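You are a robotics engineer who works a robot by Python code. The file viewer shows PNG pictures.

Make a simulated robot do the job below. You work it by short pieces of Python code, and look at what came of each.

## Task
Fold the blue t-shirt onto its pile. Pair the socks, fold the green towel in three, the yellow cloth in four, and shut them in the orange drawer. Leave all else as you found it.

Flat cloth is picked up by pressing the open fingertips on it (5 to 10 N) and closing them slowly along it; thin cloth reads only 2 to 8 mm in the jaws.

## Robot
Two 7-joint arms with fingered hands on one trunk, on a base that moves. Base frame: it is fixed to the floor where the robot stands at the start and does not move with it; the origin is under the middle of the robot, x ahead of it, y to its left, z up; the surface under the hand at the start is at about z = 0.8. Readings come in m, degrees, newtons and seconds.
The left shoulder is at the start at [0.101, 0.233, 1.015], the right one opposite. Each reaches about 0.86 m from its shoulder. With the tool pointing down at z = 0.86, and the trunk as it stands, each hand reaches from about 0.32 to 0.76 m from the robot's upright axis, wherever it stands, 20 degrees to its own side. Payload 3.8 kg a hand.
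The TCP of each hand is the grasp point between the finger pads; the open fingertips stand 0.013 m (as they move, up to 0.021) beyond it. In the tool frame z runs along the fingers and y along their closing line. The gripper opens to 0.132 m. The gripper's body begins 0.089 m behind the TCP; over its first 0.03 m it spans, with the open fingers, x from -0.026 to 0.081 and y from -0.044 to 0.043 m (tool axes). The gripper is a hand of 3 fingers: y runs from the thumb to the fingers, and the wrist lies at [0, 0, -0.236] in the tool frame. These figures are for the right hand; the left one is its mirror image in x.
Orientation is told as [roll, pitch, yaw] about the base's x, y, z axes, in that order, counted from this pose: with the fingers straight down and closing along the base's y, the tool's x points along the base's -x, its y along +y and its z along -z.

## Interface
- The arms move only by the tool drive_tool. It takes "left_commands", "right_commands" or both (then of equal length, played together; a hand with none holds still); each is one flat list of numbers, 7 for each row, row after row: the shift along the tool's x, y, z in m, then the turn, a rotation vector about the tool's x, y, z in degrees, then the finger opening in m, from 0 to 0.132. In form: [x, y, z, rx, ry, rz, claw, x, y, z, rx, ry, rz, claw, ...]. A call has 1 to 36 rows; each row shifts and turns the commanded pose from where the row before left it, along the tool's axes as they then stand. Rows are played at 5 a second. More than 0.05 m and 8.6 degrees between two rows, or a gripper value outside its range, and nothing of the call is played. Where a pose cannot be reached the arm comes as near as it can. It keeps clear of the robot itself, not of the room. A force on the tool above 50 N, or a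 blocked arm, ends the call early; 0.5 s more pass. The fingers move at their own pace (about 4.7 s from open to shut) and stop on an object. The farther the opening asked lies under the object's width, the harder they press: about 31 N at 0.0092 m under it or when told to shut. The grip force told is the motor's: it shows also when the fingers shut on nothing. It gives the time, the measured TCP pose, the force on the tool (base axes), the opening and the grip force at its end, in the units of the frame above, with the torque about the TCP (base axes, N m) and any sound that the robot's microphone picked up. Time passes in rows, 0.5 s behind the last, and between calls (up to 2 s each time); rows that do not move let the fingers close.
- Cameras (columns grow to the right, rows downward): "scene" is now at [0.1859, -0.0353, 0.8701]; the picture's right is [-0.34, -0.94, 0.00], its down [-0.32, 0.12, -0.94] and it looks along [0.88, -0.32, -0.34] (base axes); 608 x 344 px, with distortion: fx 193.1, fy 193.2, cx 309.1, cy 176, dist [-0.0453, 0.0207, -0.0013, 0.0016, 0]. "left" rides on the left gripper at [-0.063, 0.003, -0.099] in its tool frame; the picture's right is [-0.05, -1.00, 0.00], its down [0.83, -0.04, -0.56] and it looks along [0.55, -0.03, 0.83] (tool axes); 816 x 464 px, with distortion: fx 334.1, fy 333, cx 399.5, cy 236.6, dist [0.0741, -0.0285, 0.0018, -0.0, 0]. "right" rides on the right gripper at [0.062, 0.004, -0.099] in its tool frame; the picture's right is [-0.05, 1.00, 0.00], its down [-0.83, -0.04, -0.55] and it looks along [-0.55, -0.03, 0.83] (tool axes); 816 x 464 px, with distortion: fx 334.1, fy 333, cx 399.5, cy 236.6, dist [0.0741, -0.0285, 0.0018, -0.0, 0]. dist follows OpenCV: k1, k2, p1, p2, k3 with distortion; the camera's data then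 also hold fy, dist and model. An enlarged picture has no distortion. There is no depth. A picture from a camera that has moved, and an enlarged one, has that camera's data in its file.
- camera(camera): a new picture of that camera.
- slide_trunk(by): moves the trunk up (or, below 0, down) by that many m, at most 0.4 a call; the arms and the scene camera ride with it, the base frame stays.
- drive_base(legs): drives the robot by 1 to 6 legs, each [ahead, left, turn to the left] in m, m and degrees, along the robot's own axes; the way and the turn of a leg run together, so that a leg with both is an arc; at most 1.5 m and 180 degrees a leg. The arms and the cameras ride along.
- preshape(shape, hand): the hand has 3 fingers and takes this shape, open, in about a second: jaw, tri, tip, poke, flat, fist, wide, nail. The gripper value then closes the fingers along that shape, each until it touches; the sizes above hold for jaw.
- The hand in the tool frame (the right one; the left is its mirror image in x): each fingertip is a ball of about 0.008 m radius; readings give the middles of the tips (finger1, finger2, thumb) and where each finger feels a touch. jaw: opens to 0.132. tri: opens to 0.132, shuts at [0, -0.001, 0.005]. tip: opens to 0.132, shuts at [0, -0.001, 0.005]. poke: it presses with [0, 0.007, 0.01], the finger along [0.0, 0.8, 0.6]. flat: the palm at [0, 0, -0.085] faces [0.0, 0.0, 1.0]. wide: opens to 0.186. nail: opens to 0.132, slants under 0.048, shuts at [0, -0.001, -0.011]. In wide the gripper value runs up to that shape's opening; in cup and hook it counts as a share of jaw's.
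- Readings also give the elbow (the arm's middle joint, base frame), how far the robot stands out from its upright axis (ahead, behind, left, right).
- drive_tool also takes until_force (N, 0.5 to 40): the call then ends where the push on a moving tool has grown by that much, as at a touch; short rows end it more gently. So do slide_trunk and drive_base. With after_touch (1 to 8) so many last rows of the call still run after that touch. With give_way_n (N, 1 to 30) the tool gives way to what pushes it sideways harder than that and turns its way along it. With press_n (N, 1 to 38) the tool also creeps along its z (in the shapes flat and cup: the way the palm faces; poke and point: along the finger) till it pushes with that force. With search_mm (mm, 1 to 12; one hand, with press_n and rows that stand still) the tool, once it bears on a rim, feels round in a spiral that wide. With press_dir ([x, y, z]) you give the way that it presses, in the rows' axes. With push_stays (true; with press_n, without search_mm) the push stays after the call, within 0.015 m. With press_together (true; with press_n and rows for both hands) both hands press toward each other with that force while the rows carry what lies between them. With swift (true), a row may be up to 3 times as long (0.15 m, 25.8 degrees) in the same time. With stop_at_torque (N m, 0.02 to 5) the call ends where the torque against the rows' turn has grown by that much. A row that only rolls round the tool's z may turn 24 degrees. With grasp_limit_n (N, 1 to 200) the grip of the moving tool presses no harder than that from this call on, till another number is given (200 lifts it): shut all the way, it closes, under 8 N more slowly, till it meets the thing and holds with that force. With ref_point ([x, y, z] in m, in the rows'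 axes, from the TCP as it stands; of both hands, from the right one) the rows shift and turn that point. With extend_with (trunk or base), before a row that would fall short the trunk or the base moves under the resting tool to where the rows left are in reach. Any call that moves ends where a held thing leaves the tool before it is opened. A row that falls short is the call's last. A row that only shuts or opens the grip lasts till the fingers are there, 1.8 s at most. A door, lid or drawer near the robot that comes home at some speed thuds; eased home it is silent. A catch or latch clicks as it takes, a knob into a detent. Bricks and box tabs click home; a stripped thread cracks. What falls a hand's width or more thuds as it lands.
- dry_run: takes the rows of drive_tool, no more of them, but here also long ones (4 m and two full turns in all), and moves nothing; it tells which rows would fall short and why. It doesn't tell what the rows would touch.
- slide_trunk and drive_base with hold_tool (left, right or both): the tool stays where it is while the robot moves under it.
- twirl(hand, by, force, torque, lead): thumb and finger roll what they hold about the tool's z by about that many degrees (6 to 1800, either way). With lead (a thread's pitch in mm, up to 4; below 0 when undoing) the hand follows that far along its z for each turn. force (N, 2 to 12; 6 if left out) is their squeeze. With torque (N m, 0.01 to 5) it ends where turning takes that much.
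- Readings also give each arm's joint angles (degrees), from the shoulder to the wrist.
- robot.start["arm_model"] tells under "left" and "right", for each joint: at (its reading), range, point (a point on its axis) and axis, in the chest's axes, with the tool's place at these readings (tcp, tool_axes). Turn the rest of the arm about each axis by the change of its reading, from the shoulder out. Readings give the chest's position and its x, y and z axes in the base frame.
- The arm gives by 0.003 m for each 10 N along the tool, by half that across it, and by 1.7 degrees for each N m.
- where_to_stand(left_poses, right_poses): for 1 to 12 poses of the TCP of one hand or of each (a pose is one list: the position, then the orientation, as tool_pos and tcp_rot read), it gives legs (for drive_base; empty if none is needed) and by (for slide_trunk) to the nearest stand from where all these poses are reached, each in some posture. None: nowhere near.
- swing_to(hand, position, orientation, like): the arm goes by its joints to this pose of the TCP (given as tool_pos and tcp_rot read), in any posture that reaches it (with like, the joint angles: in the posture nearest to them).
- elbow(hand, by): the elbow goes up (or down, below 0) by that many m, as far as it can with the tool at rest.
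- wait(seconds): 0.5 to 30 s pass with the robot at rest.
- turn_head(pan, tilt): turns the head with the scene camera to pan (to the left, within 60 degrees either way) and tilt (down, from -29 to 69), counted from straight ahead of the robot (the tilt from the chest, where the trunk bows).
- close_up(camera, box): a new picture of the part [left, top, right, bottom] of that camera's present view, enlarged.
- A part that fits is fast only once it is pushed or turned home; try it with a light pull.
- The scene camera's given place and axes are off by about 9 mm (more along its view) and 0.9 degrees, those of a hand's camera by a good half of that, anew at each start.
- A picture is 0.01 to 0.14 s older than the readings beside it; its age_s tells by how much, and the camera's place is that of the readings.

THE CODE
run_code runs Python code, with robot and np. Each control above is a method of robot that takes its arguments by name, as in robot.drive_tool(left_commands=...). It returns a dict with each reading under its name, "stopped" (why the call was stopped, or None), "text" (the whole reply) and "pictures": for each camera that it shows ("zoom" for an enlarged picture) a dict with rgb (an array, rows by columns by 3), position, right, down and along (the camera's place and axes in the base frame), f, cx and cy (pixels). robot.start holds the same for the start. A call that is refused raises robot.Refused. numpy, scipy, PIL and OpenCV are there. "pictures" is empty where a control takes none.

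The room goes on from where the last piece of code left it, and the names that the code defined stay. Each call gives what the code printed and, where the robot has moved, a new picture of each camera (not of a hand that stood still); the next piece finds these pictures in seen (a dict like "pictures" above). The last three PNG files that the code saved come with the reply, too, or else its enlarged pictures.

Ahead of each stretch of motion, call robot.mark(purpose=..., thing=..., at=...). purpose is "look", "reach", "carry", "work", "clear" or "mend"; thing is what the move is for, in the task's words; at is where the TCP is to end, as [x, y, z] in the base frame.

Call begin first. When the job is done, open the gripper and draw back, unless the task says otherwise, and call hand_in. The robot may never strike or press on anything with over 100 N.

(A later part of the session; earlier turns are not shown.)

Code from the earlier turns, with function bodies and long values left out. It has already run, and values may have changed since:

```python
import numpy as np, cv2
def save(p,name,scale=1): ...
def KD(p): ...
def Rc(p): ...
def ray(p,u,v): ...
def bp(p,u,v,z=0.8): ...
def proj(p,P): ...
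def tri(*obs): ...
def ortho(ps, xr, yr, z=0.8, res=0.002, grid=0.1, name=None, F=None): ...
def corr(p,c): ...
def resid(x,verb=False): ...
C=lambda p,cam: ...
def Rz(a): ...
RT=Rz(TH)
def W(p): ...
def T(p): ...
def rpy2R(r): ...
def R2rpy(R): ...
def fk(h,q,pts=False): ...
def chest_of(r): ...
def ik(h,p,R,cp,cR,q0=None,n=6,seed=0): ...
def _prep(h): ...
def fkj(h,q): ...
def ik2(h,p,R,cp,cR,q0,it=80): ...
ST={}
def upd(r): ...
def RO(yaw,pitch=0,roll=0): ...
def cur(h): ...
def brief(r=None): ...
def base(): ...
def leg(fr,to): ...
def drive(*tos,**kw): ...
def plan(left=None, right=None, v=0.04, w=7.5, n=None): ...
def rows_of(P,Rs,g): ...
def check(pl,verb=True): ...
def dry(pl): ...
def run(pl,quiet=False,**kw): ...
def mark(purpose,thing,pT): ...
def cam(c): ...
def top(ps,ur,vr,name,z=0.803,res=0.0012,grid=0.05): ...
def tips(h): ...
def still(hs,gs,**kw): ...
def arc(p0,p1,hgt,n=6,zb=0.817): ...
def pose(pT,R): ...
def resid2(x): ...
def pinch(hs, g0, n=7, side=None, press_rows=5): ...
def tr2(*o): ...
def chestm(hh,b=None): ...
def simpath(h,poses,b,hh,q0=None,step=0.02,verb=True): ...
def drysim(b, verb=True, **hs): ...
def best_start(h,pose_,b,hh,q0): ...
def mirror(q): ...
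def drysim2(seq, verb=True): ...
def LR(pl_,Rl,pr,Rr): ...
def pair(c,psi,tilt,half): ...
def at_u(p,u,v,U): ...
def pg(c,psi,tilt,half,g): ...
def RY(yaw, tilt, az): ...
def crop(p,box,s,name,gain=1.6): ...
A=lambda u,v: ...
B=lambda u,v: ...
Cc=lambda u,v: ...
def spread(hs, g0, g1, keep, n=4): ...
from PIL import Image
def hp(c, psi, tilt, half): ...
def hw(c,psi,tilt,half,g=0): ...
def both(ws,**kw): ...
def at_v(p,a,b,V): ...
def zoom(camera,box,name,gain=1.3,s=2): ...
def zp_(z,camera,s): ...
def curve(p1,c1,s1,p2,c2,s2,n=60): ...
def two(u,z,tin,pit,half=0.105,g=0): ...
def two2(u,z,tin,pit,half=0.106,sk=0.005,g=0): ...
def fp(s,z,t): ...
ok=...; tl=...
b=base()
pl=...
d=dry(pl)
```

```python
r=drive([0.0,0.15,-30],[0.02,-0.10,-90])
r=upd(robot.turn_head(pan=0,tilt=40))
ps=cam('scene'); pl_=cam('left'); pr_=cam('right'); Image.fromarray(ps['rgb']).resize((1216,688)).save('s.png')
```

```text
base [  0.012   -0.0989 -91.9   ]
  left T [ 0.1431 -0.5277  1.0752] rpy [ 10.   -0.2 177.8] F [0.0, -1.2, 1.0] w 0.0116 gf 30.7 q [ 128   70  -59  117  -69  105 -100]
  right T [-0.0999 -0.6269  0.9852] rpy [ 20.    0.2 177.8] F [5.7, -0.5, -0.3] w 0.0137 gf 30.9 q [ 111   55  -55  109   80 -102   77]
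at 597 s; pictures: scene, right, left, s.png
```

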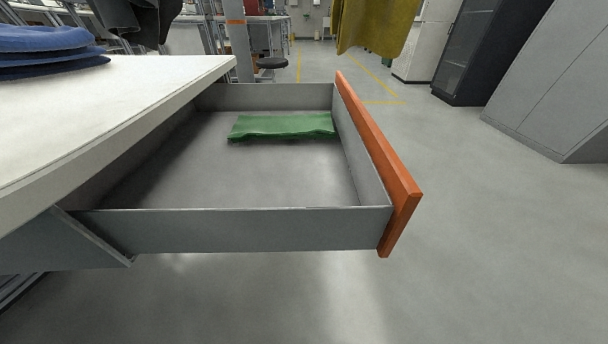

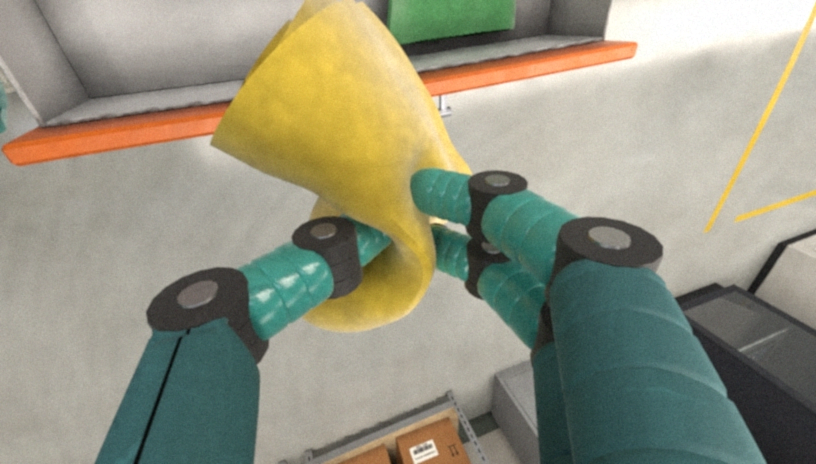

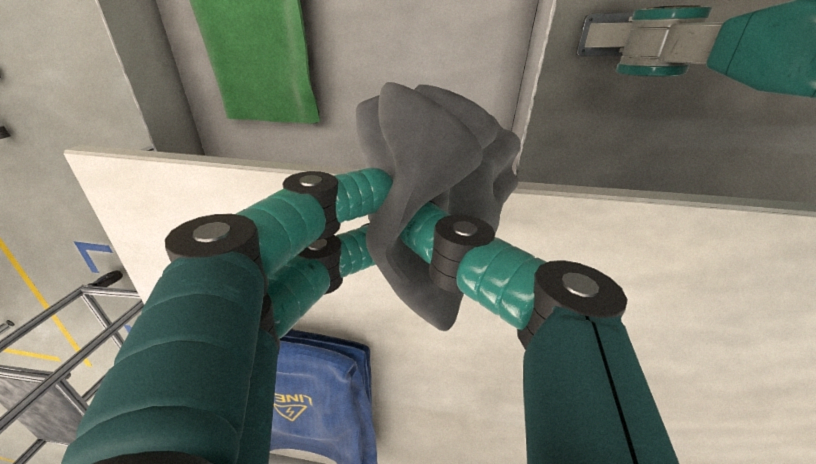

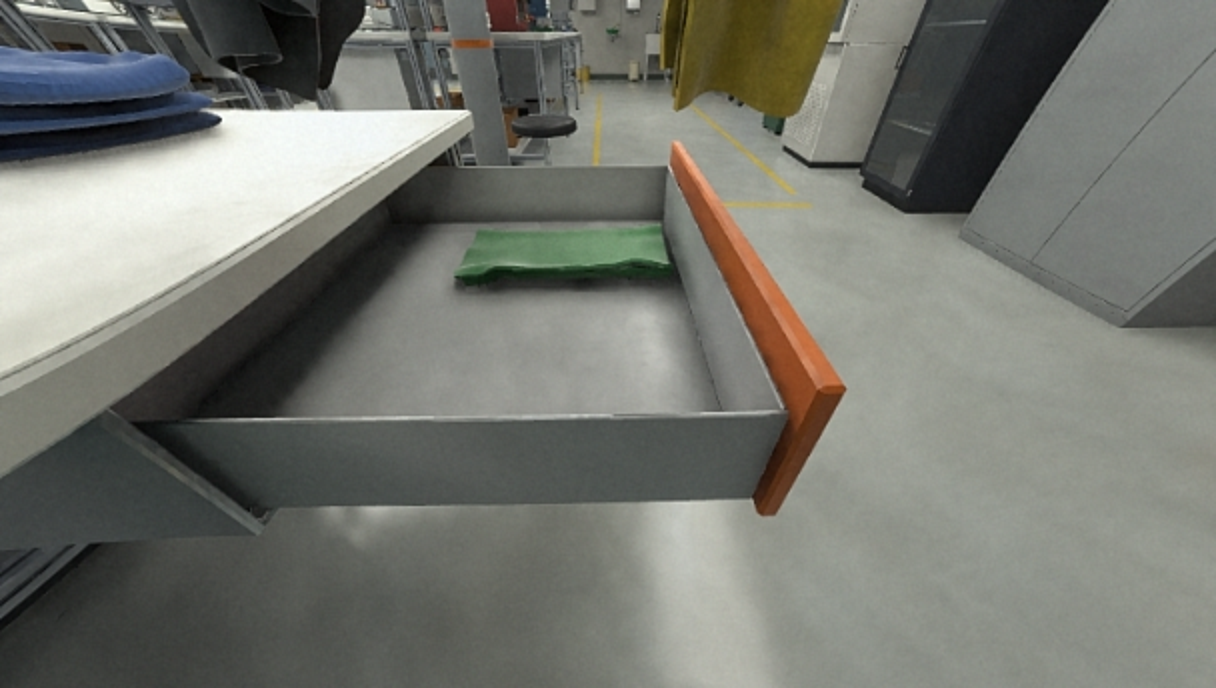

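```python
print('inner near top corner',tr2((ps,392,205.5),(pr_,42,125)),'inner far top',tr2((ps,333.5,83.5),(pr_,607,37)))
print('towel near-left',tr2((ps,227.5,137),(pl_,319,122)),'near-right',tr2((ps,335,133),(pr_,399,43)))
print('table edge',T(bp(ps,0,192,0.804)).round(3),T(bp(ps,236,56,0.804)).round(3),T(bp(pl_,815,211,0.804)).round(3),T(bp(pl_,520,191,0.804)).round(3))
print('near wall top',T(bp(pl_,553,10,0.735)).round(3),T(bp(ps,200,209,0.735)).round(3))
def rp(v,z,t,u=0.005,g=0): return ((u,v,z),RY(-180,t,-90),g)
def lp(v,z,t,u=0.155,g=0): return ((u,v,z),RY(-180,t,-90),g)
pl=plan(right=[rp(-0.655,0.90,24,u=-0.02),rp(-0.675,0.775,32),rp(-0.65,0.735,38),rp(-0.61,0.695,44),rp(-0.59,0.675,46)],v=0.03); check(pl); d=dry(pl)
pl=plan(left=[lp(-0.50,0.95,4),lp(-0.485,0.85,0),lp(-0.52,0.80,-4),lp(-0.60,0.73,-10),lp(-0.67,0.675,-15)],v=0.03); check(pl); d=dry(pl)
```

```text
inner near top corner (array([-0.09 , -0.426,  0.734]), array([0.002, 0.002])) inner far top (array([-0.092, -0.966,  0.728]), array([0.003, 0.003]))
towel near-left (array([ 0.214, -0.724,  0.663]), array([0.006, 0.006])) near-right (array([-0.072, -0.74 ,  0.663]), array([0.002, 0.002]))
table edge [ 0.232 -0.385  0.804] [ 0.226 -0.999  0.804] [ 0.241 -0.149  0.804] [ 0.245 -0.43   0.804]
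near wall top [ 0.074 -0.426  0.735] [ 0.134 -0.425  0.735]
right rows 15 ik max err 0.0000 at 14 end q [ 85.  29. -91. 108.  12. -90. 107.]
DRY every row is in reach
right fingertips at the last pose, as now bent (base frame): [[-0.119, -0.587, 0.68], [-0.143, -0.584, 0.681], [-0.127, -0.57, 0.666]]
left rows 19 ik max err 0.0001 at 18 end q [  95.   40.  -79.   57.  -85.   84. -141.]
DRY every row is in reach
left fingertips at the last pose, as now bent (base frame): [[-0.014, -0.694, 0.669], [0.009, -0.699, 0.669], [0.001, -0.68, 0.676]]
at 597 s; pictures: scene
```

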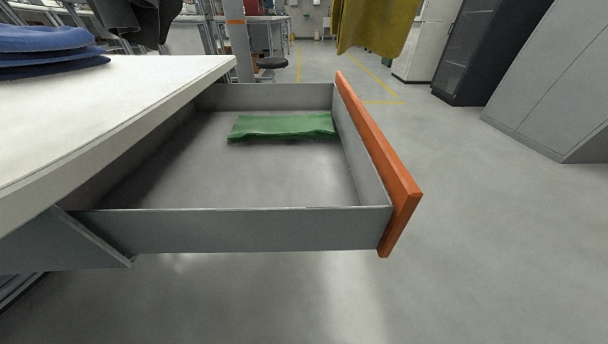

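```python
mark('carry','yellow cloth',(0.005,-0.587,0.672))
pl=plan(right=[rp(-0.635,0.92,28,u=-0.03),rp(-0.65,0.83,40,u=0.003),rp(-0.655,0.758,46)],v=[0.03,0.028,0.018],w=5); check(pl); run(pl)
ps=cam('scene'); pr_=cam('right'); z1=zoom('scene',[230,80,400,200],'z1',gain=1.5,s=2)
```

```text
right rows 13 ik max err 0.0000 at 6 end q [ 95.  33. -84. 107.  24. -87. 100.]
  > right joints allow a turn about the tool's z of: [150.0, -330.0]
  left T [ 0.1432 -0.5278  1.0752] rpy [ 10.   -0.2 177.8] F [0.3, -0.9, 1.4] w 0.0116 gf 31.1 q [ 128   70  -59  117  -69  104 -100]
  right T [ 0.0048 -0.6553  0.7577] rpy [ 46.    0.  179.9] F [5.4, -1.4, -0.4] w 0.013 gf 30.9 q [ 95  33 -84 107  24 -87 100]
at 601 s; pictures: scene, right, z1.png
```

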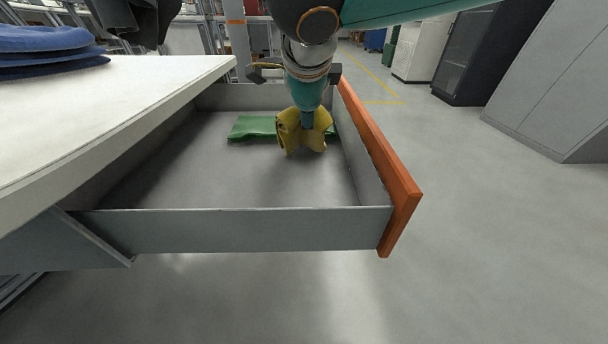

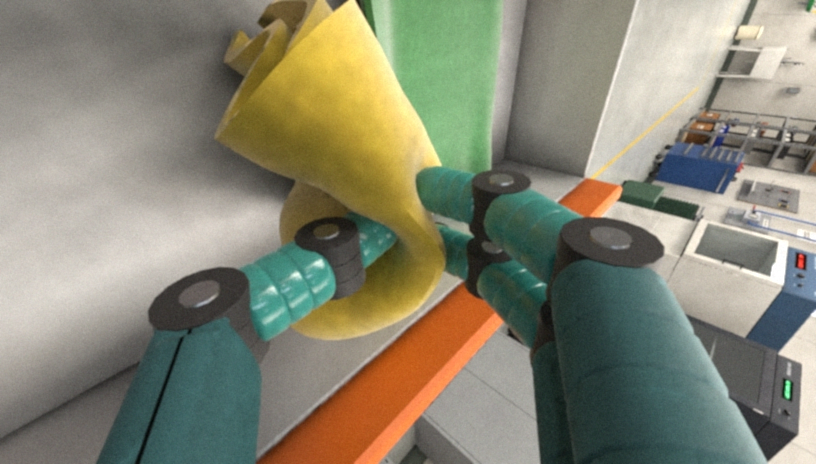

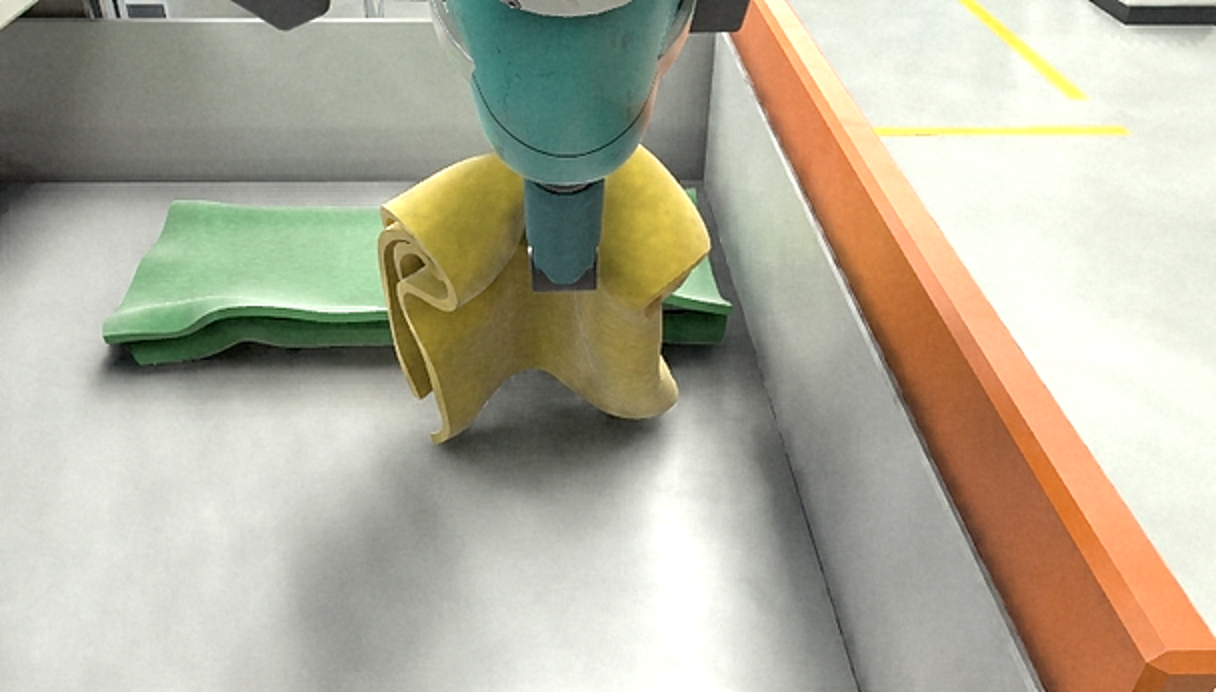

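```python
pl=plan(right=[rp(-0.635,0.738,50),rp(-0.605,0.708,49),rp(-0.585,0.68,45)],v=0.01,w=4); check(pl); run(pl)
ps=cam('scene'); pr_=cam('right'); z1=zoom('scene',[230,90,400,210],'z1',gain=1.5,s=2)
```

```text
right rows 12 ik max err 0.0001 at 4 end q [ 86.  29. -91. 109.  13. -90. 108.]
  > right joints allow a turn about the tool's z of: [140.0, -340.0]
  left T [ 0.1432 -0.5277  1.0753] rpy [ 10.   -0.3 177.8] F [0.4, -1.0, 1.7] w 0.0116 gf 30.8 q [ 128   70  -59  117  -69  104 -100]
  right T [ 0.0052 -0.585   0.681 ] rpy [ 45.    0.2 180. ] F [5.0, -1.2, 0.0] w 0.013 gf 31.0 q [ 86  29 -91 110  13 -90 108]
at 603 s; pictures: scene, right, z1.png
```

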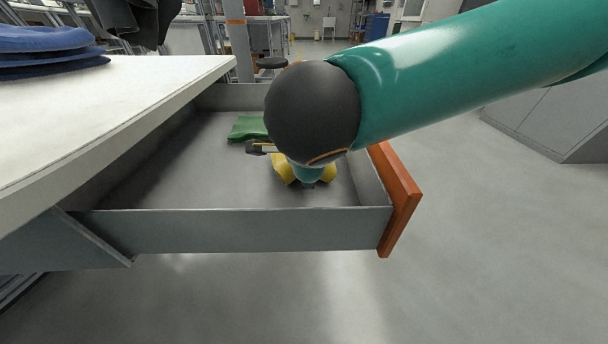

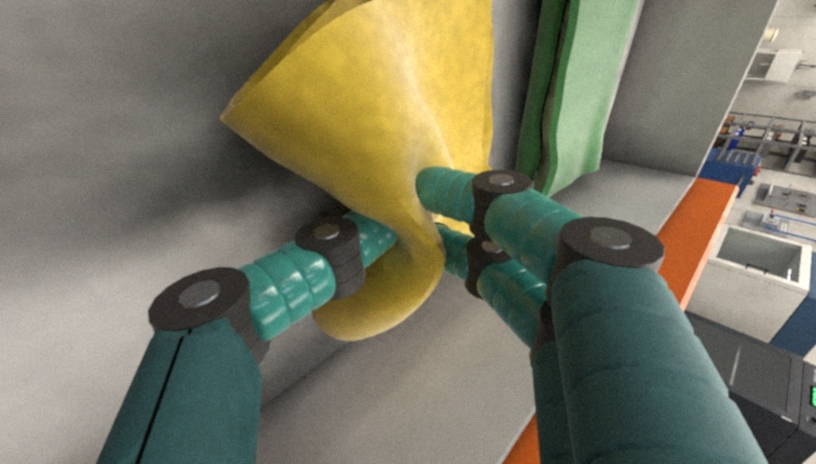

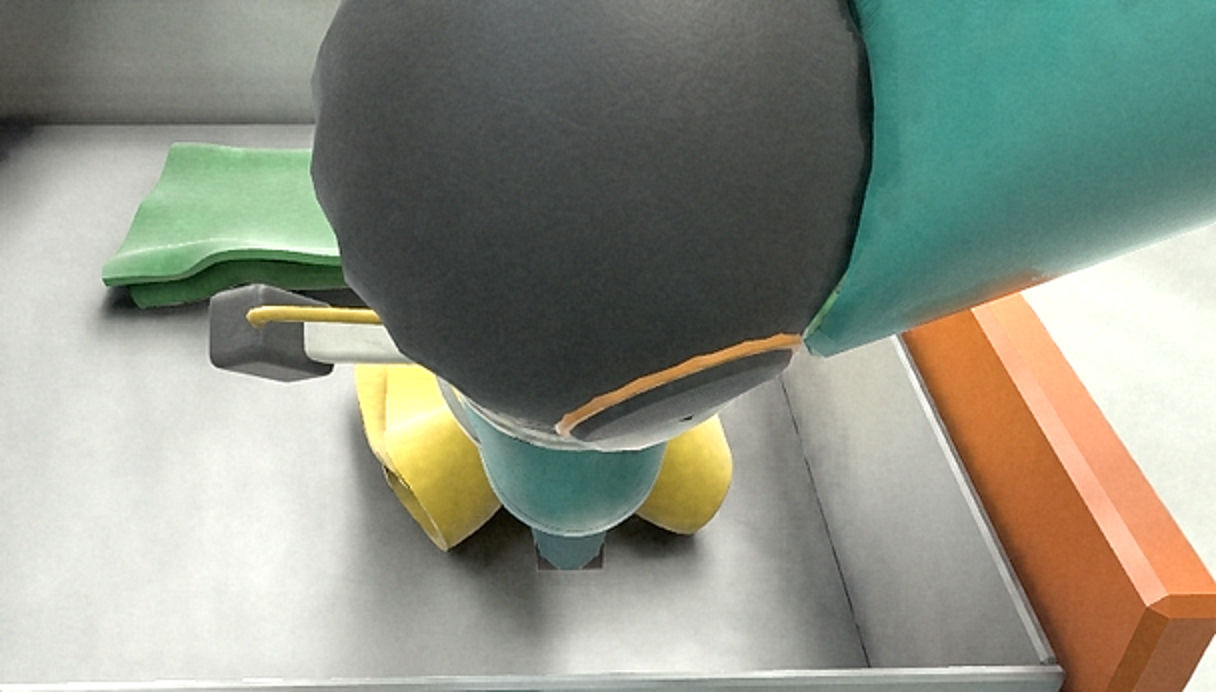

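```python
mark('clear','yellow cloth',(-0.12,-0.55,0.93))
R45=RY(-180,44,-90); yT=RT.T@R45[:,1]; c0=np.array([0.005,-0.585,0.676]); c1=c0+yT*0.013
pl=plan(right=[(c0,R45,0.0),(c1,R45,0.046),(c1+[0,0.03,0.008],RY(-180,40,-90),0.05)],v=0.012,n=[1,6,3]); check(pl); run(pl)
pl=plan(right=[((0.0,-0.555,0.79),RY(-180,28,-90),0.05),((-0.12,-0.55,0.93),RY(-180,15,-90),0.05)],v=0.032); check(pl); run(pl)
ps=cam('scene'); pl_=cam('left'); z1=zoom('scene',[220,100,400,210],'z1',gain=1.5,s=2)
```

```text
right rows 10 ik max err 0.0003 at 9 end q [ 87.  30. -88. 114.  20. -93. 107.]
  > right joints allow a turn about the tool's z of: [140.0, -340.0]
  left T [ 0.1432 -0.5277  1.0754] rpy [ 10.   -0.3 177.8] F [0.3, -1.0, 1.3] w 0.0116 gf 30.6 q [ 128   70  -59  116  -69  105 -100]
  right T [ 0.0049 -0.564   0.6922] rpy [  40.3   -0.1 -179.7] F [5.2, -1.2, 0.0] w 0.0501 gf 0.1 q [ 87  30 -89 114  20 -93 107]
right rows 10 ik max err 0.0000 at 10 end q [ 100.   59.  -51.  125.   83. -104.   84.]
  > right joints allow a turn about the tool's z of: [90.0, -250.0]
  left T [ 0.1432 -0.5276  1.0752] rpy [ 10.   -0.3 177.8] F [0.0, -0.9, 0.9] w 0.0116 gf 30.7 q [ 128   70  -59  117  -69  104 -101]
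  right T [-0.1197 -0.5508  0.9304] rpy [ 14.7   0.1 179.7] F [5.8, -0.5, 0.4] w 0.0501 gf 0.1 q [ 103   60  -54  125   84 -100   84]
at 608 s; pictures: scene, right, z1.png
```

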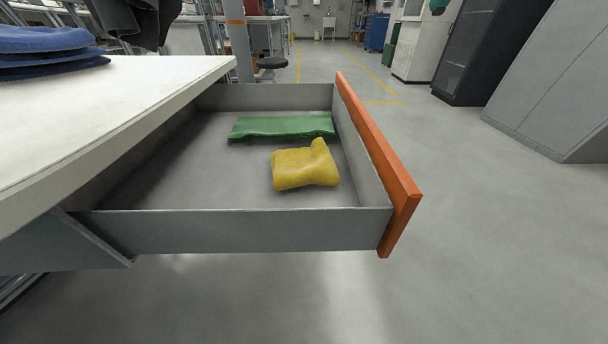

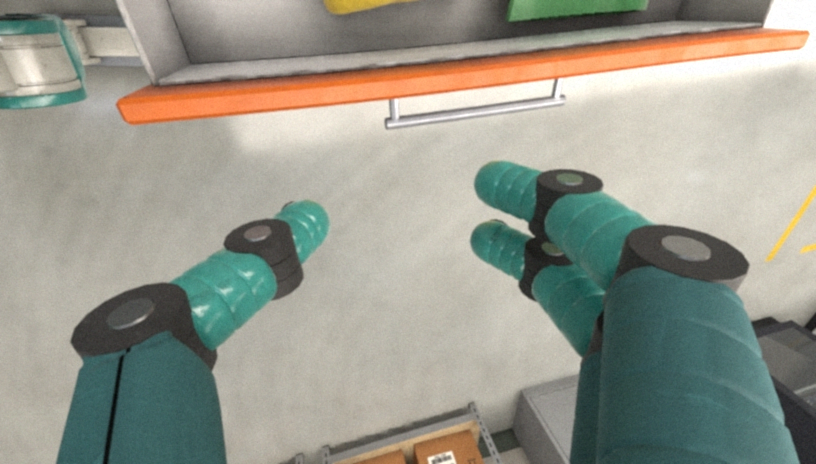

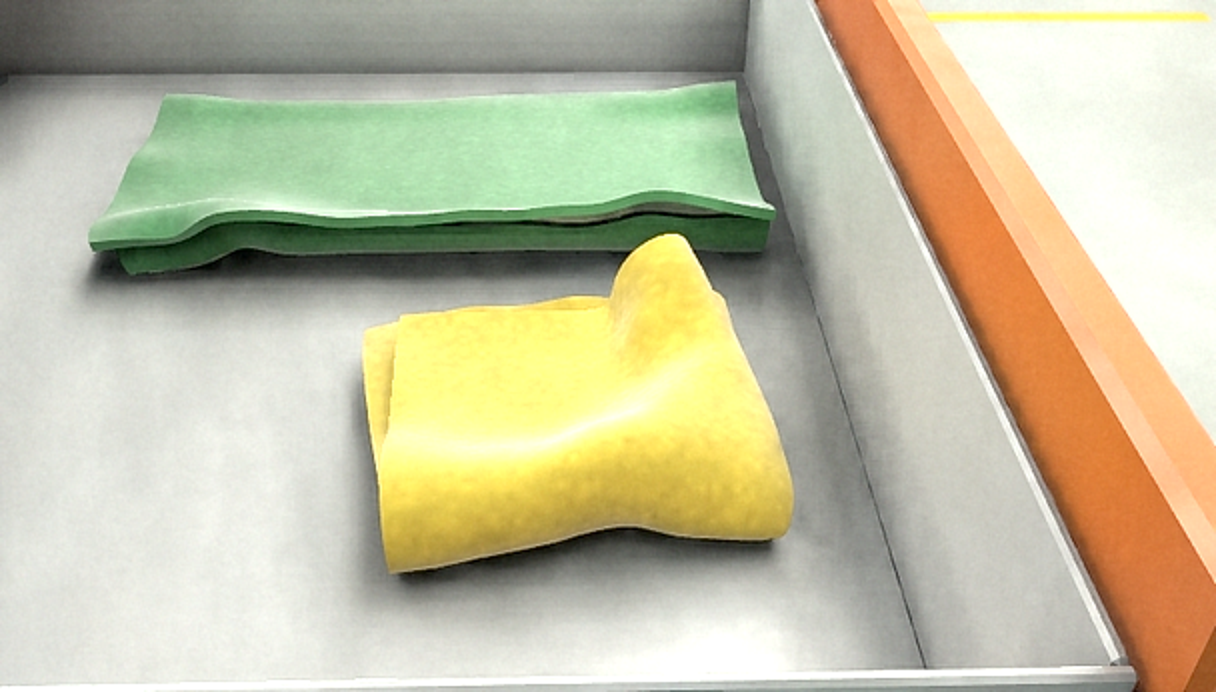

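```python
mark('carry','socks',(0.155,-0.67,0.672))
pl=plan(left=[lp(-0.50,0.96,5,u=0.15),lp(-0.485,0.845,0,u=0.152)],v=[0.03,0.022],w=5); check(pl); run(pl)
ps=cam('scene'); pl_=cam('left'); z1=zoom('scene',[130,20,400,220],'z1',gain=1.6,s=2)
```

```text
left rows 10 ik max err 0.0000 at 1 end q [103.  70. -72. 132. -89.  85. -92.]
  > left joints allow a turn about the tool's z of: [80.0, -260.0]
  left T [ 0.1526 -0.4853  0.8443] rpy [  0.    0.2 179.9] F [0.1, -0.6, 1.3] w 0.0114 gf 31.3 q [103  70 -72 132 -89  86 -92]
  right T [-0.1195 -0.5507  0.9302] rpy [ 14.8   0.  179.7] F [5.5, -0.6, 0.1] w 0.0501 gf 0.1 q [ 103   60  -54  125   84 -101   84]
at 612 s; pictures: scene, left, z1.png
```

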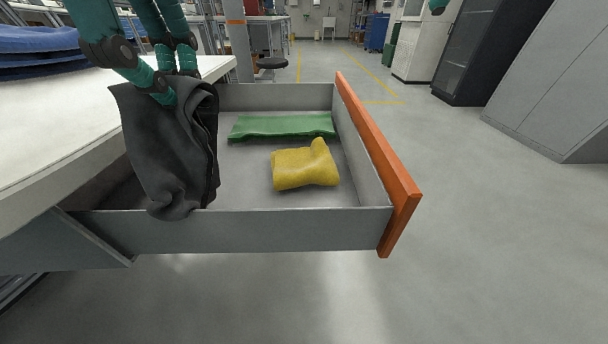

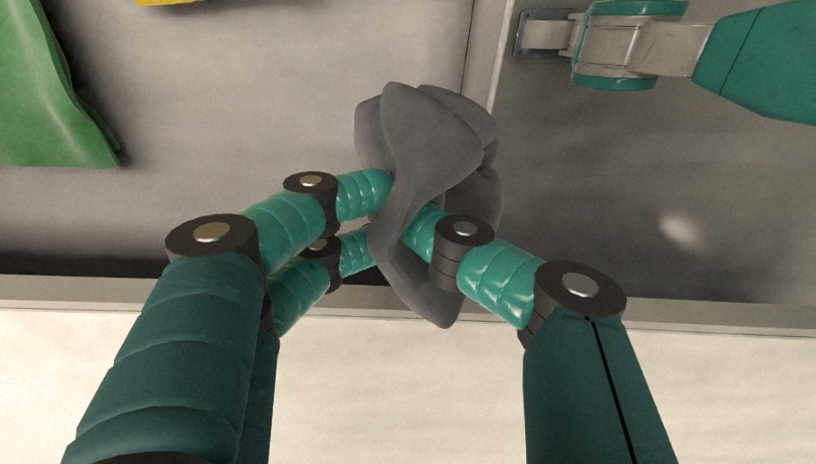

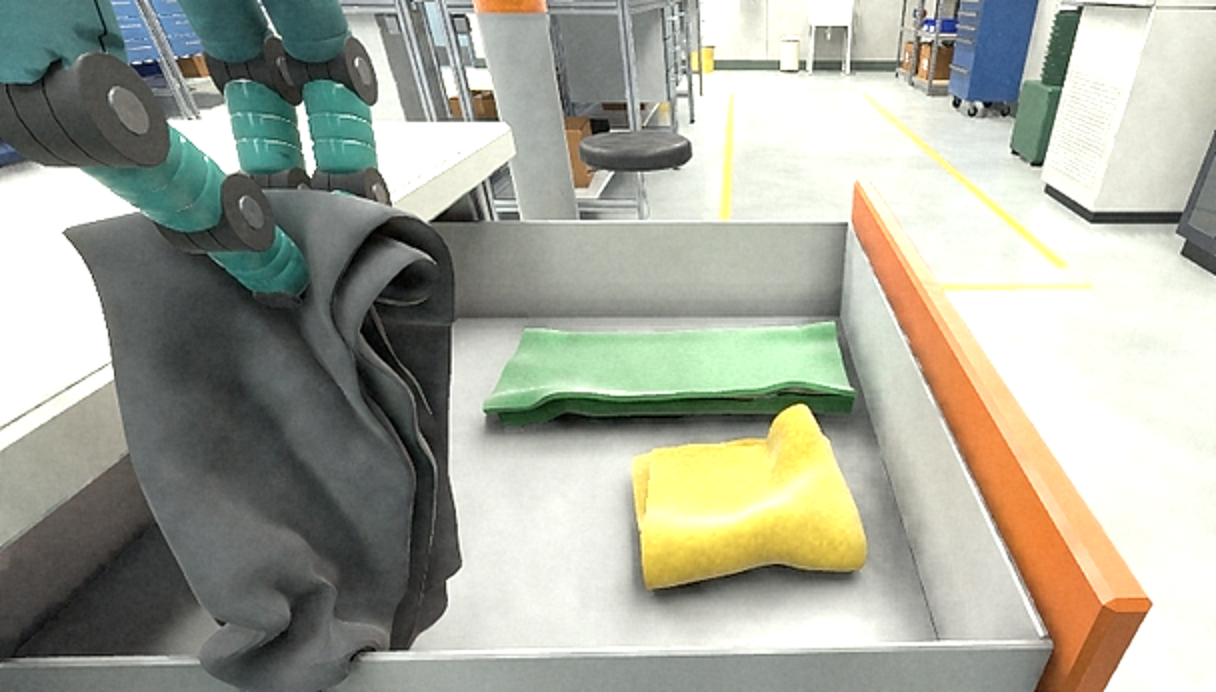

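```python
pl=plan(left=[lp(-0.52,0.815,-4,u=0.152),lp(-0.595,0.75,-12,u=0.152),lp(-0.665,0.695,-20,u=0.152),lp(-0.68,0.672,-22,u=0.152)],v=[0.014,0.016,0.016,0.01],w=5); check(pl); d=dry(pl)
if 'every row' in d['text']:
    run(pl); print(T(ST['left_elbow']))
    ps=cam('scene'); pl_=cam('left'); z1=zoom('scene',[150,80,380,230],'z1',gain=1.7,s=2)
```

```text
left rows 20 ik max err 0.0003 at 0 end q [  97.   28.  -79.   32.  -82.   91. -155.]
DRY every row is in reach
left fingertips at the last pose, as now bent (base frame): [[-0.019, -0.701, 0.667], [0.004, -0.706, 0.667], [-0.004, -0.689, 0.675]]
  > left joints allow a turn about the tool's z of: [10.0, -330.0]
  left T [ 0.1513 -0.68    0.6738] rpy [ -22.    -0.2 -179.8] F [0.2, -1.1, 1.9] w 0.0107 gf 30.8 q [  97   28  -78   32  -83   92 -155]
  right T [-0.1198 -0.5507  0.9303] rpy [ 14.8   0.  179.7] F [5.7, -0.8, 0.0] w 0.0501 gf 0.0 q [ 103   60  -54  125   84 -101   84]
[ 0.2533 -0.5027  0.9859]
at 616 s; pictures: scene, left, z1.png
```

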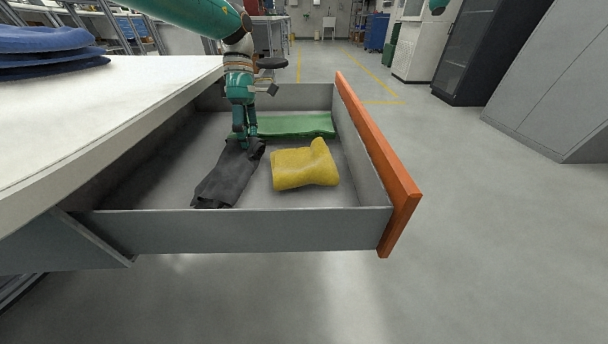

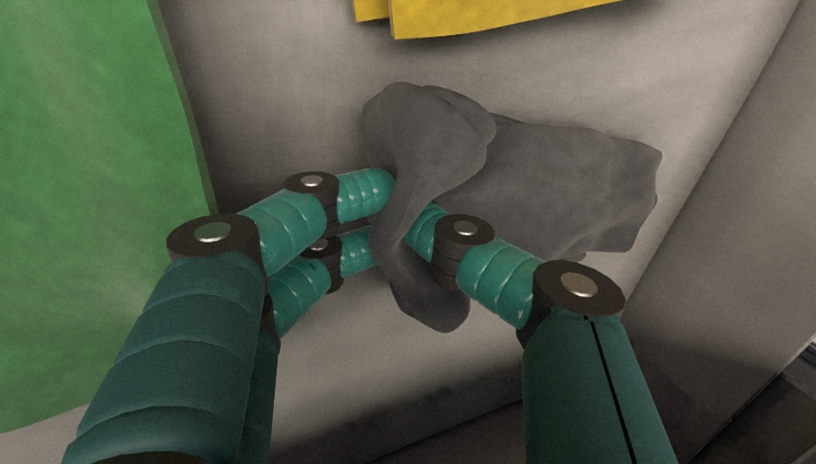

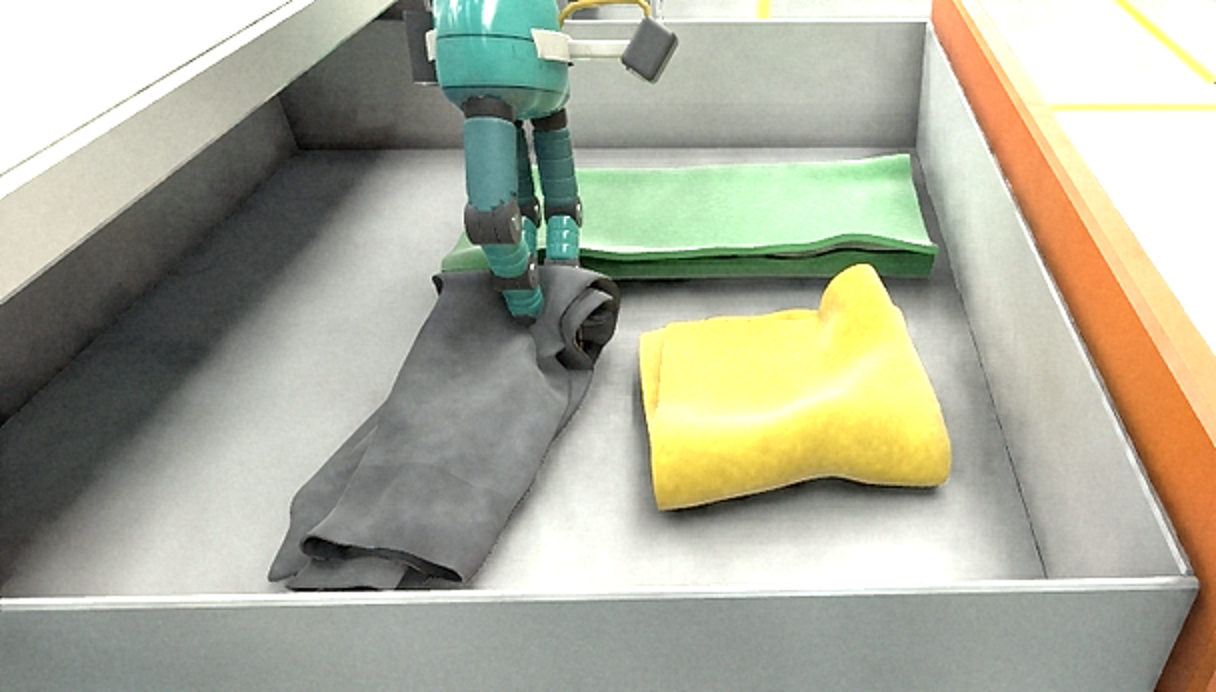

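```python
mark('clear','socks',(0.0,-0.62,0.88))
Rs=RY(-180,-22,-90); yT=RT.T@Rs[:,1]; c0=np.array([0.152,-0.68,0.672]); c1=c0-yT*0.010
pl=plan(left=[(c1,Rs,0.036),(c1+[0,-0.022,0.02],Rs,0.04),((0.15,-0.70,0.75),RY(-180,-14,-90),0.04)],v=0.013,n=[6,3,3]); check(pl); run(pl)
pl=plan(left=[((0.10,-0.66,0.83),RY(-180,-4,-90),0.03),((0.0,-0.62,0.85),RY(-180,0,-90),0.02)],right=[((-0.19,-0.58,0.91),RY(-150,15,-50),0.04),((-0.25,-0.61,0.87),RY(-120,25,-10),0.03)],v=0.03); check(pl); d=dry(pl)
if 'every row' in d['text']:
    run(pl)
    ps=cam('scene'); pl_=cam('left'); z1=zoom('scene',[240,110,370,200],'z1',gain=1.3,s=2)
    top([pl_],(-0.10,0.26),(-0.92,-0.42),'t1',z=0.657,res=0.0006,grid=0.02)
```

```text
left rows 14 ik max err 0.0003 at 10 end q [ 102.   40.  -77.   53.  -84.   91. -143.]
  > left joints allow a turn about the tool's z of: [30.0, -320.0]
  left T [ 0.1512 -0.7     0.7492] rpy [ -13.7   -0.1 -179.9] F [0.0, -1.1, 1.5] w 0.039 gf 0.0 q [ 102   40  -77   54  -84   90 -143]
  right T [-0.1194 -0.5506  0.9303] rpy [ 14.8   0.  179.7] F [5.5, -0.6, 0.4] w 0.0501 gf 0.0 q [ 103   60  -54  125   84 -101   84]
left rows 10 ik max err 0.0000 at 1 end q [ 112.   38.  -75.   87.  -89.   89. -105.]
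right rows 10 ik max err 0.0001 at 10 end q [ 77.  81. -44. 102. 106. -76. -24.]
DRY every row is in reach
left fingertips at the last pose, as now bent (base frame): [[-0.159, -0.628, 0.845], [-0.135, -0.633, 0.845], [-0.134, -0.575, 0.846]]
right fingertips at the last pose, as now bent (base frame): [[-0.351, -0.551, 0.88], [-0.366, -0.569, 0.877], [-0.402, -0.516, 0.853]]
  > left joints allow a turn about the tool's z of: [60.0, -280.0]
  > right joints allow a turn about the tool's z of: [200.0, -150.0]
  left T [-0.0008 -0.6188  0.8502] rpy [ -0.4   0.5 180. ] F [0.1, -1.1, 1.8] w 0.0187 gf 0.0 q [ 113   38  -76   87  -88   89 -105]
  right T [-0.2507 -0.6097  0.8702] rpy [  23.5    8.6 -118.4] F [3.7, -0.5, -0.1] w 0.03 gf 0.0 q [ 77  81 -44 102 106 -76 -24]
at 622 s; pictures: scene, right, left, z1.png, t1.png
```

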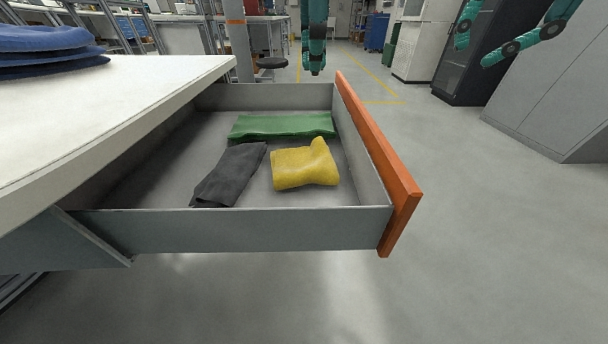

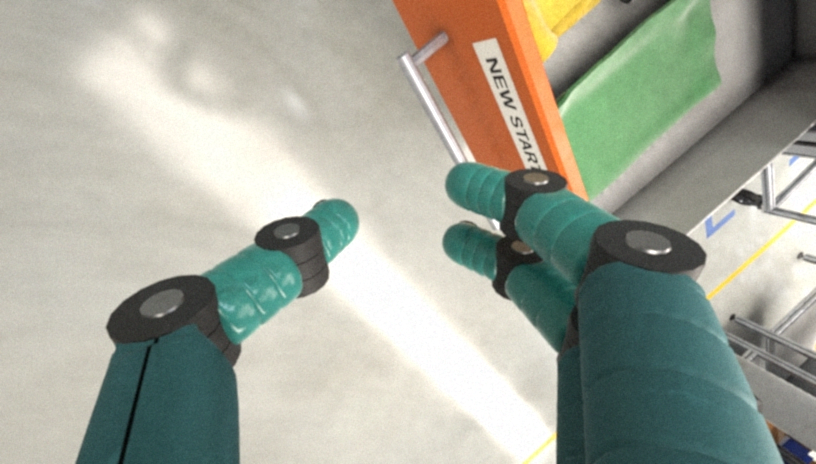

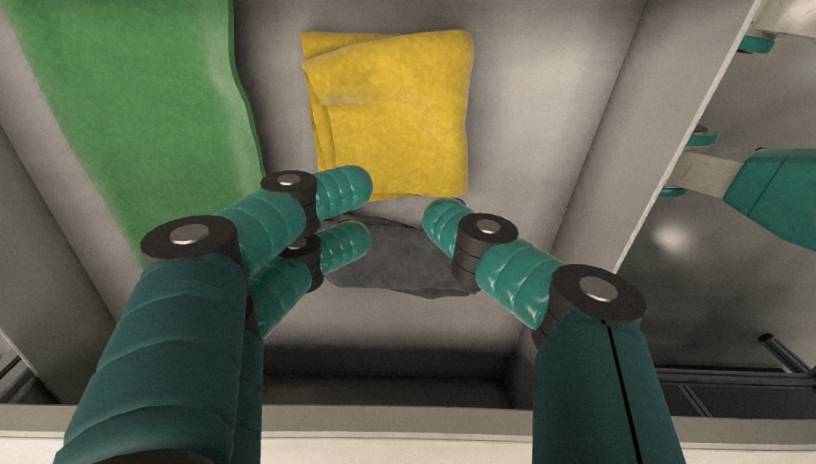

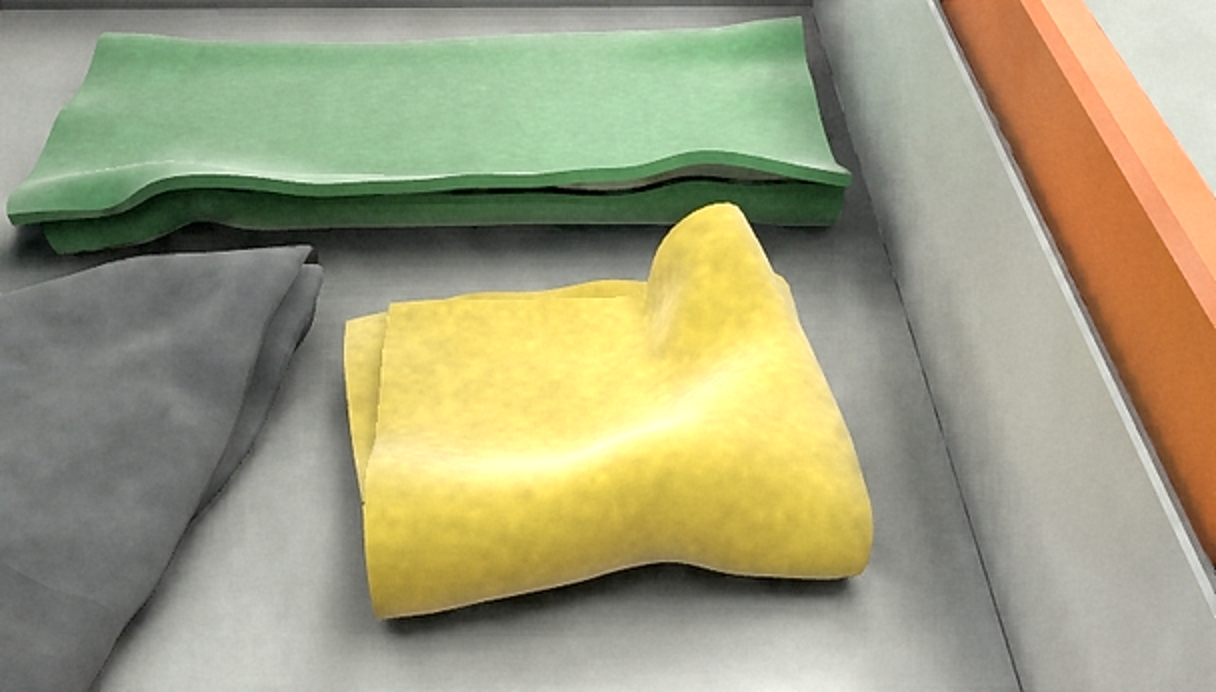

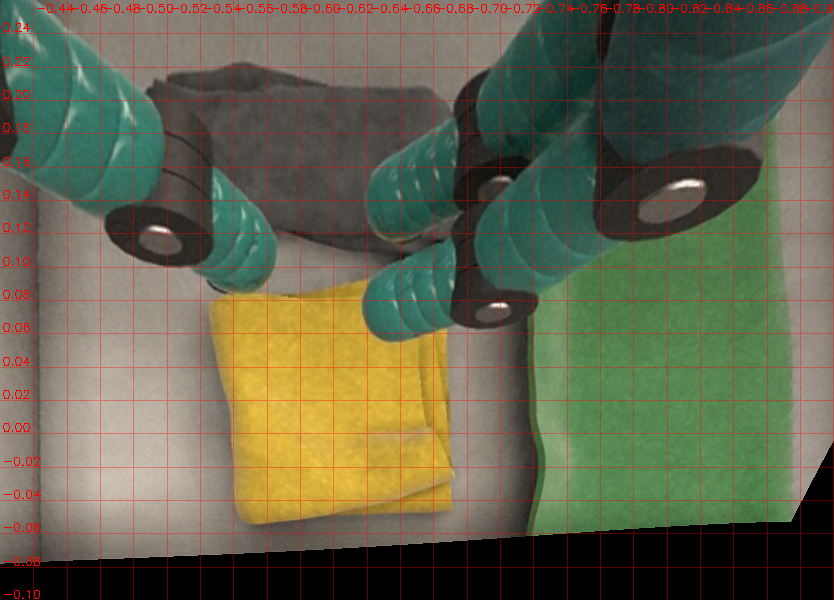

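```python
Z1=C(z1,'scene')
z2=zoom('left',[280,15,500,215],'z2',gain=1.2,s=1.5); ZL=C(z2,'left')
print('puff top',tr2((Z1,722/2,204/2),(pl_,304,66)))
print('top far-left corner',tr2((Z1,391/2,303/2),(pl_,333,190)))
print('spine right',tr2((Z1,868/2,540/2),(pl_,470,35)))
print('bottom far-right',tr2((Z1,790/2,280/2),(pl_,302,32)))
```

```text
puff top (array([-0.026, -0.685,  0.683]), array([0.001, 0.001]))
top far-left corner (array([ 0.08 , -0.674,  0.657]), array([0.002, 0.002]))
spine right (array([-0.053, -0.564,  0.653]), array([0.002, 0.002]))
bottom far-right (array([-0.047, -0.69 ,  0.654]), array([0.002, 0.002]))
at 622 s; pictures: z2.png
```

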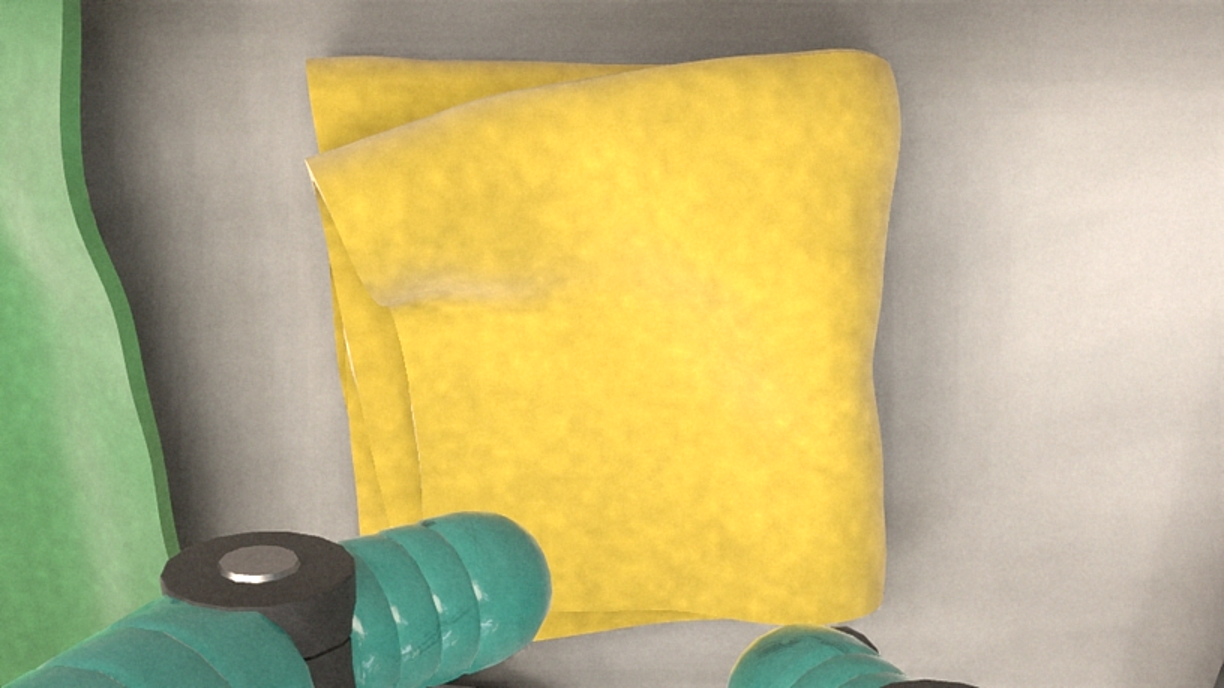

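```python
mark('work','yellow cloth',(0.0,-0.656,0.667))
Rp_=RY(-90,4,180)
pl=plan(left=[((0.022,-0.65,0.73),Rp_,0.008),((0.024,-0.656,0.677),Rp_,0.008)],v=[0.03,0.013],w=8.4); check(pl); d=dry(pl)
if 'every row' in d['text']:
    run(pl)
    r=still(['left'],[0.008]*9,press_n=4); brief(r)
    spread(['left'],0.008,0.064,{'left':1},n=4)
    print(tips('left').round(3))
    z1=zoom('scene',[240,110,370,200],'z1',gain=1.3,s=2)
```

```text
left rows 16 ik max err 0.0002 at 16 end q [ 97.  34. -81.  74. -99.  71. -27.]
DRY every row is in reach
left fingertips at the last pose, as now bent (base frame): [[-0.112, -0.661, 0.671], [-0.107, -0.638, 0.67], [-0.144, -0.641, 0.674]]
  > left joints allow a turn about the tool's z of: [140.0, -200.0]
  left T [ 0.0219 -0.6563  0.6762] rpy [ -4.2  -0.3 -90.4] F [-0.5, -0.9, 1.4] w 0.0078 gf 0.1 q [ 97  34 -81  73 -99  71 -27]
  right T [-0.2505 -0.6097  0.8703] rpy [  23.4    8.5 -118.5] F [3.1, -0.7, 0.2] w 0.0302 gf 0.1 q [ 77  81 -44 102 106 -76 -23]
  > left joints allow a turn about the tool's z of: [140.0, -200.0]
  left T [ 0.0229 -0.6574  0.6709] rpy [ -4.2  -0.3 -90.3] F [-0.4, -0.8, 1.9] w 0.0078 gf 0.1 q [ 97  34 -81  73 -99  70 -27]
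  right T [-0.2505 -0.6097  0.8703] rpy [  23.4    8.5 -118.5] F [2.9, -0.8, 0.0] w 0.0302 gf 0.1 q [ 77  81 -44 102 106 -76 -23]
  > left joints allow a turn about the tool's z of: [140.0, -200.0]
  left T [-0.0053 -0.657   0.6683] rpy [ -4.1  -0.3 -90.4] F [0.5, -0.8, 3.3] w 0.0627 gf 3.3 q [ 98  29 -81  68 -99  71 -27]
  right T [-0.2504 -0.6096  0.8703] rpy [  23.4    8.5 -118.5] F [3.5, -1.0, -0.1] w 0.0302 gf 0.0 q [ 77  81 -44 102 106 -76 -23]
[[ 0.036 -0.669  0.66 ]
 [ 0.036 -0.645  0.66 ]
 [-0.042 -0.656  0.667]]
at 631 s; pictures: scene, left, z1.png
```

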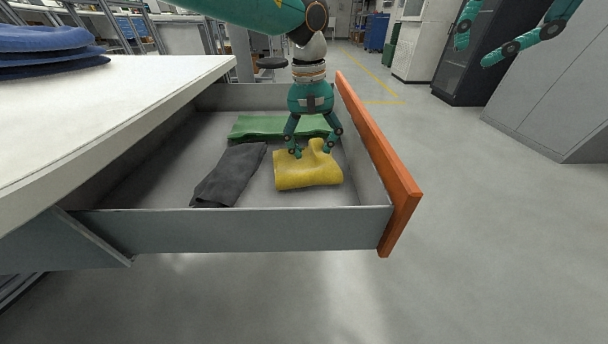

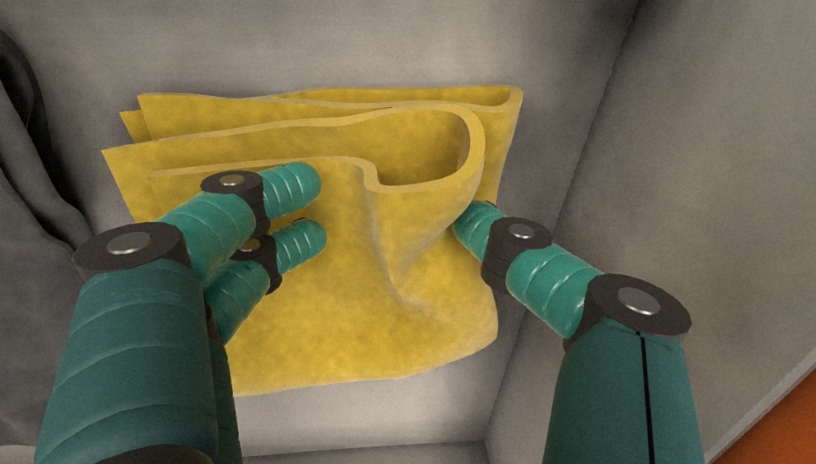

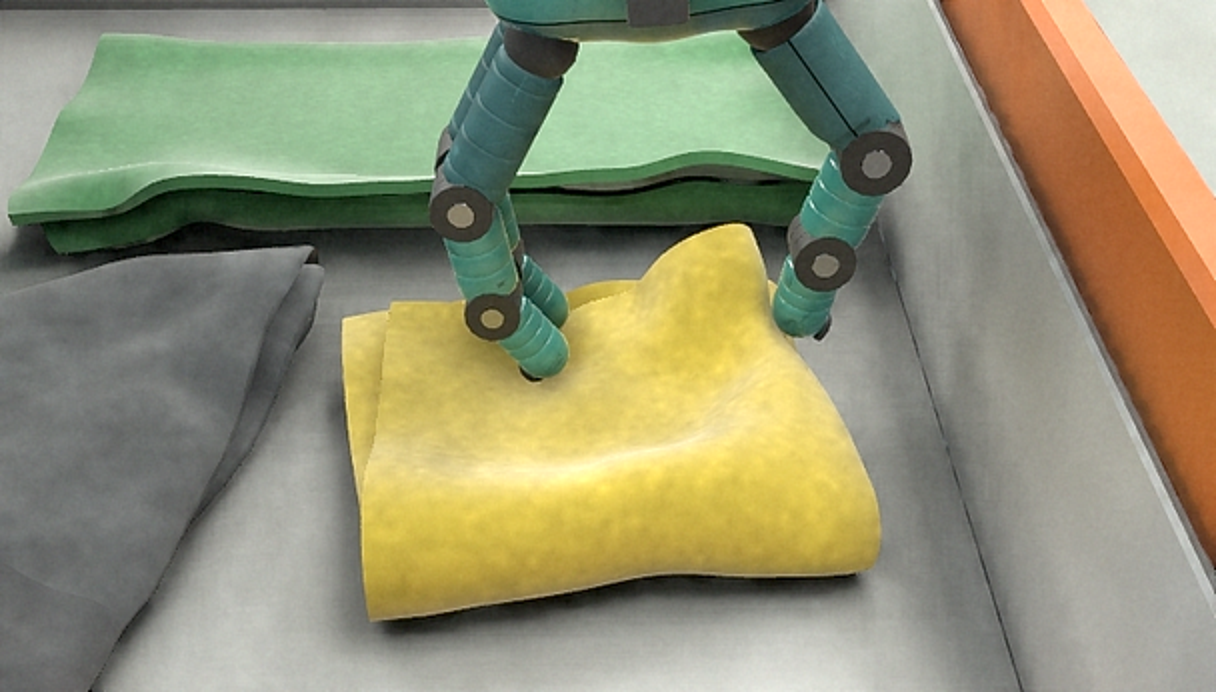

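```python
mark('clear','yellow cloth',(0.30,-0.48,0.97))
pl=plan(left=[((0.0,-0.657,0.72),Rp_,0.066),((0.02,-0.66,0.80),RY(-92,0,180),0.066)],v=[0.015,0.025]); check(pl); run(pl)
ps=cam('scene'); pl_=cam('left'); z1=zoom('scene',[240,110,370,200],'z1',gain=1.3,s=2); Z1=C(z1,'scene')
```

```text
left rows 8 ik max err 0.0002 at 5 end q [108.  37. -77.  78. -92.  85. -25.]
  > left joints allow a turn about the tool's z of: [140.0, -200.0]
  left T [ 0.0206 -0.6596  0.7988] rpy [ -0.3   0.2 -91.7] F [-0.3, -1.2, 1.3] w 0.0653 gf 0.0 q [108  37 -77  78 -92  85 -25]
  right T [-0.2505 -0.6097  0.8702] rpy [  23.4    8.5 -118.5] F [3.4, -0.3, 0.0] w 0.0302 gf 0.0 q [ 77  81 -44 102 106 -76 -23]
at 633 s; pictures: scene, left, z1.png
```

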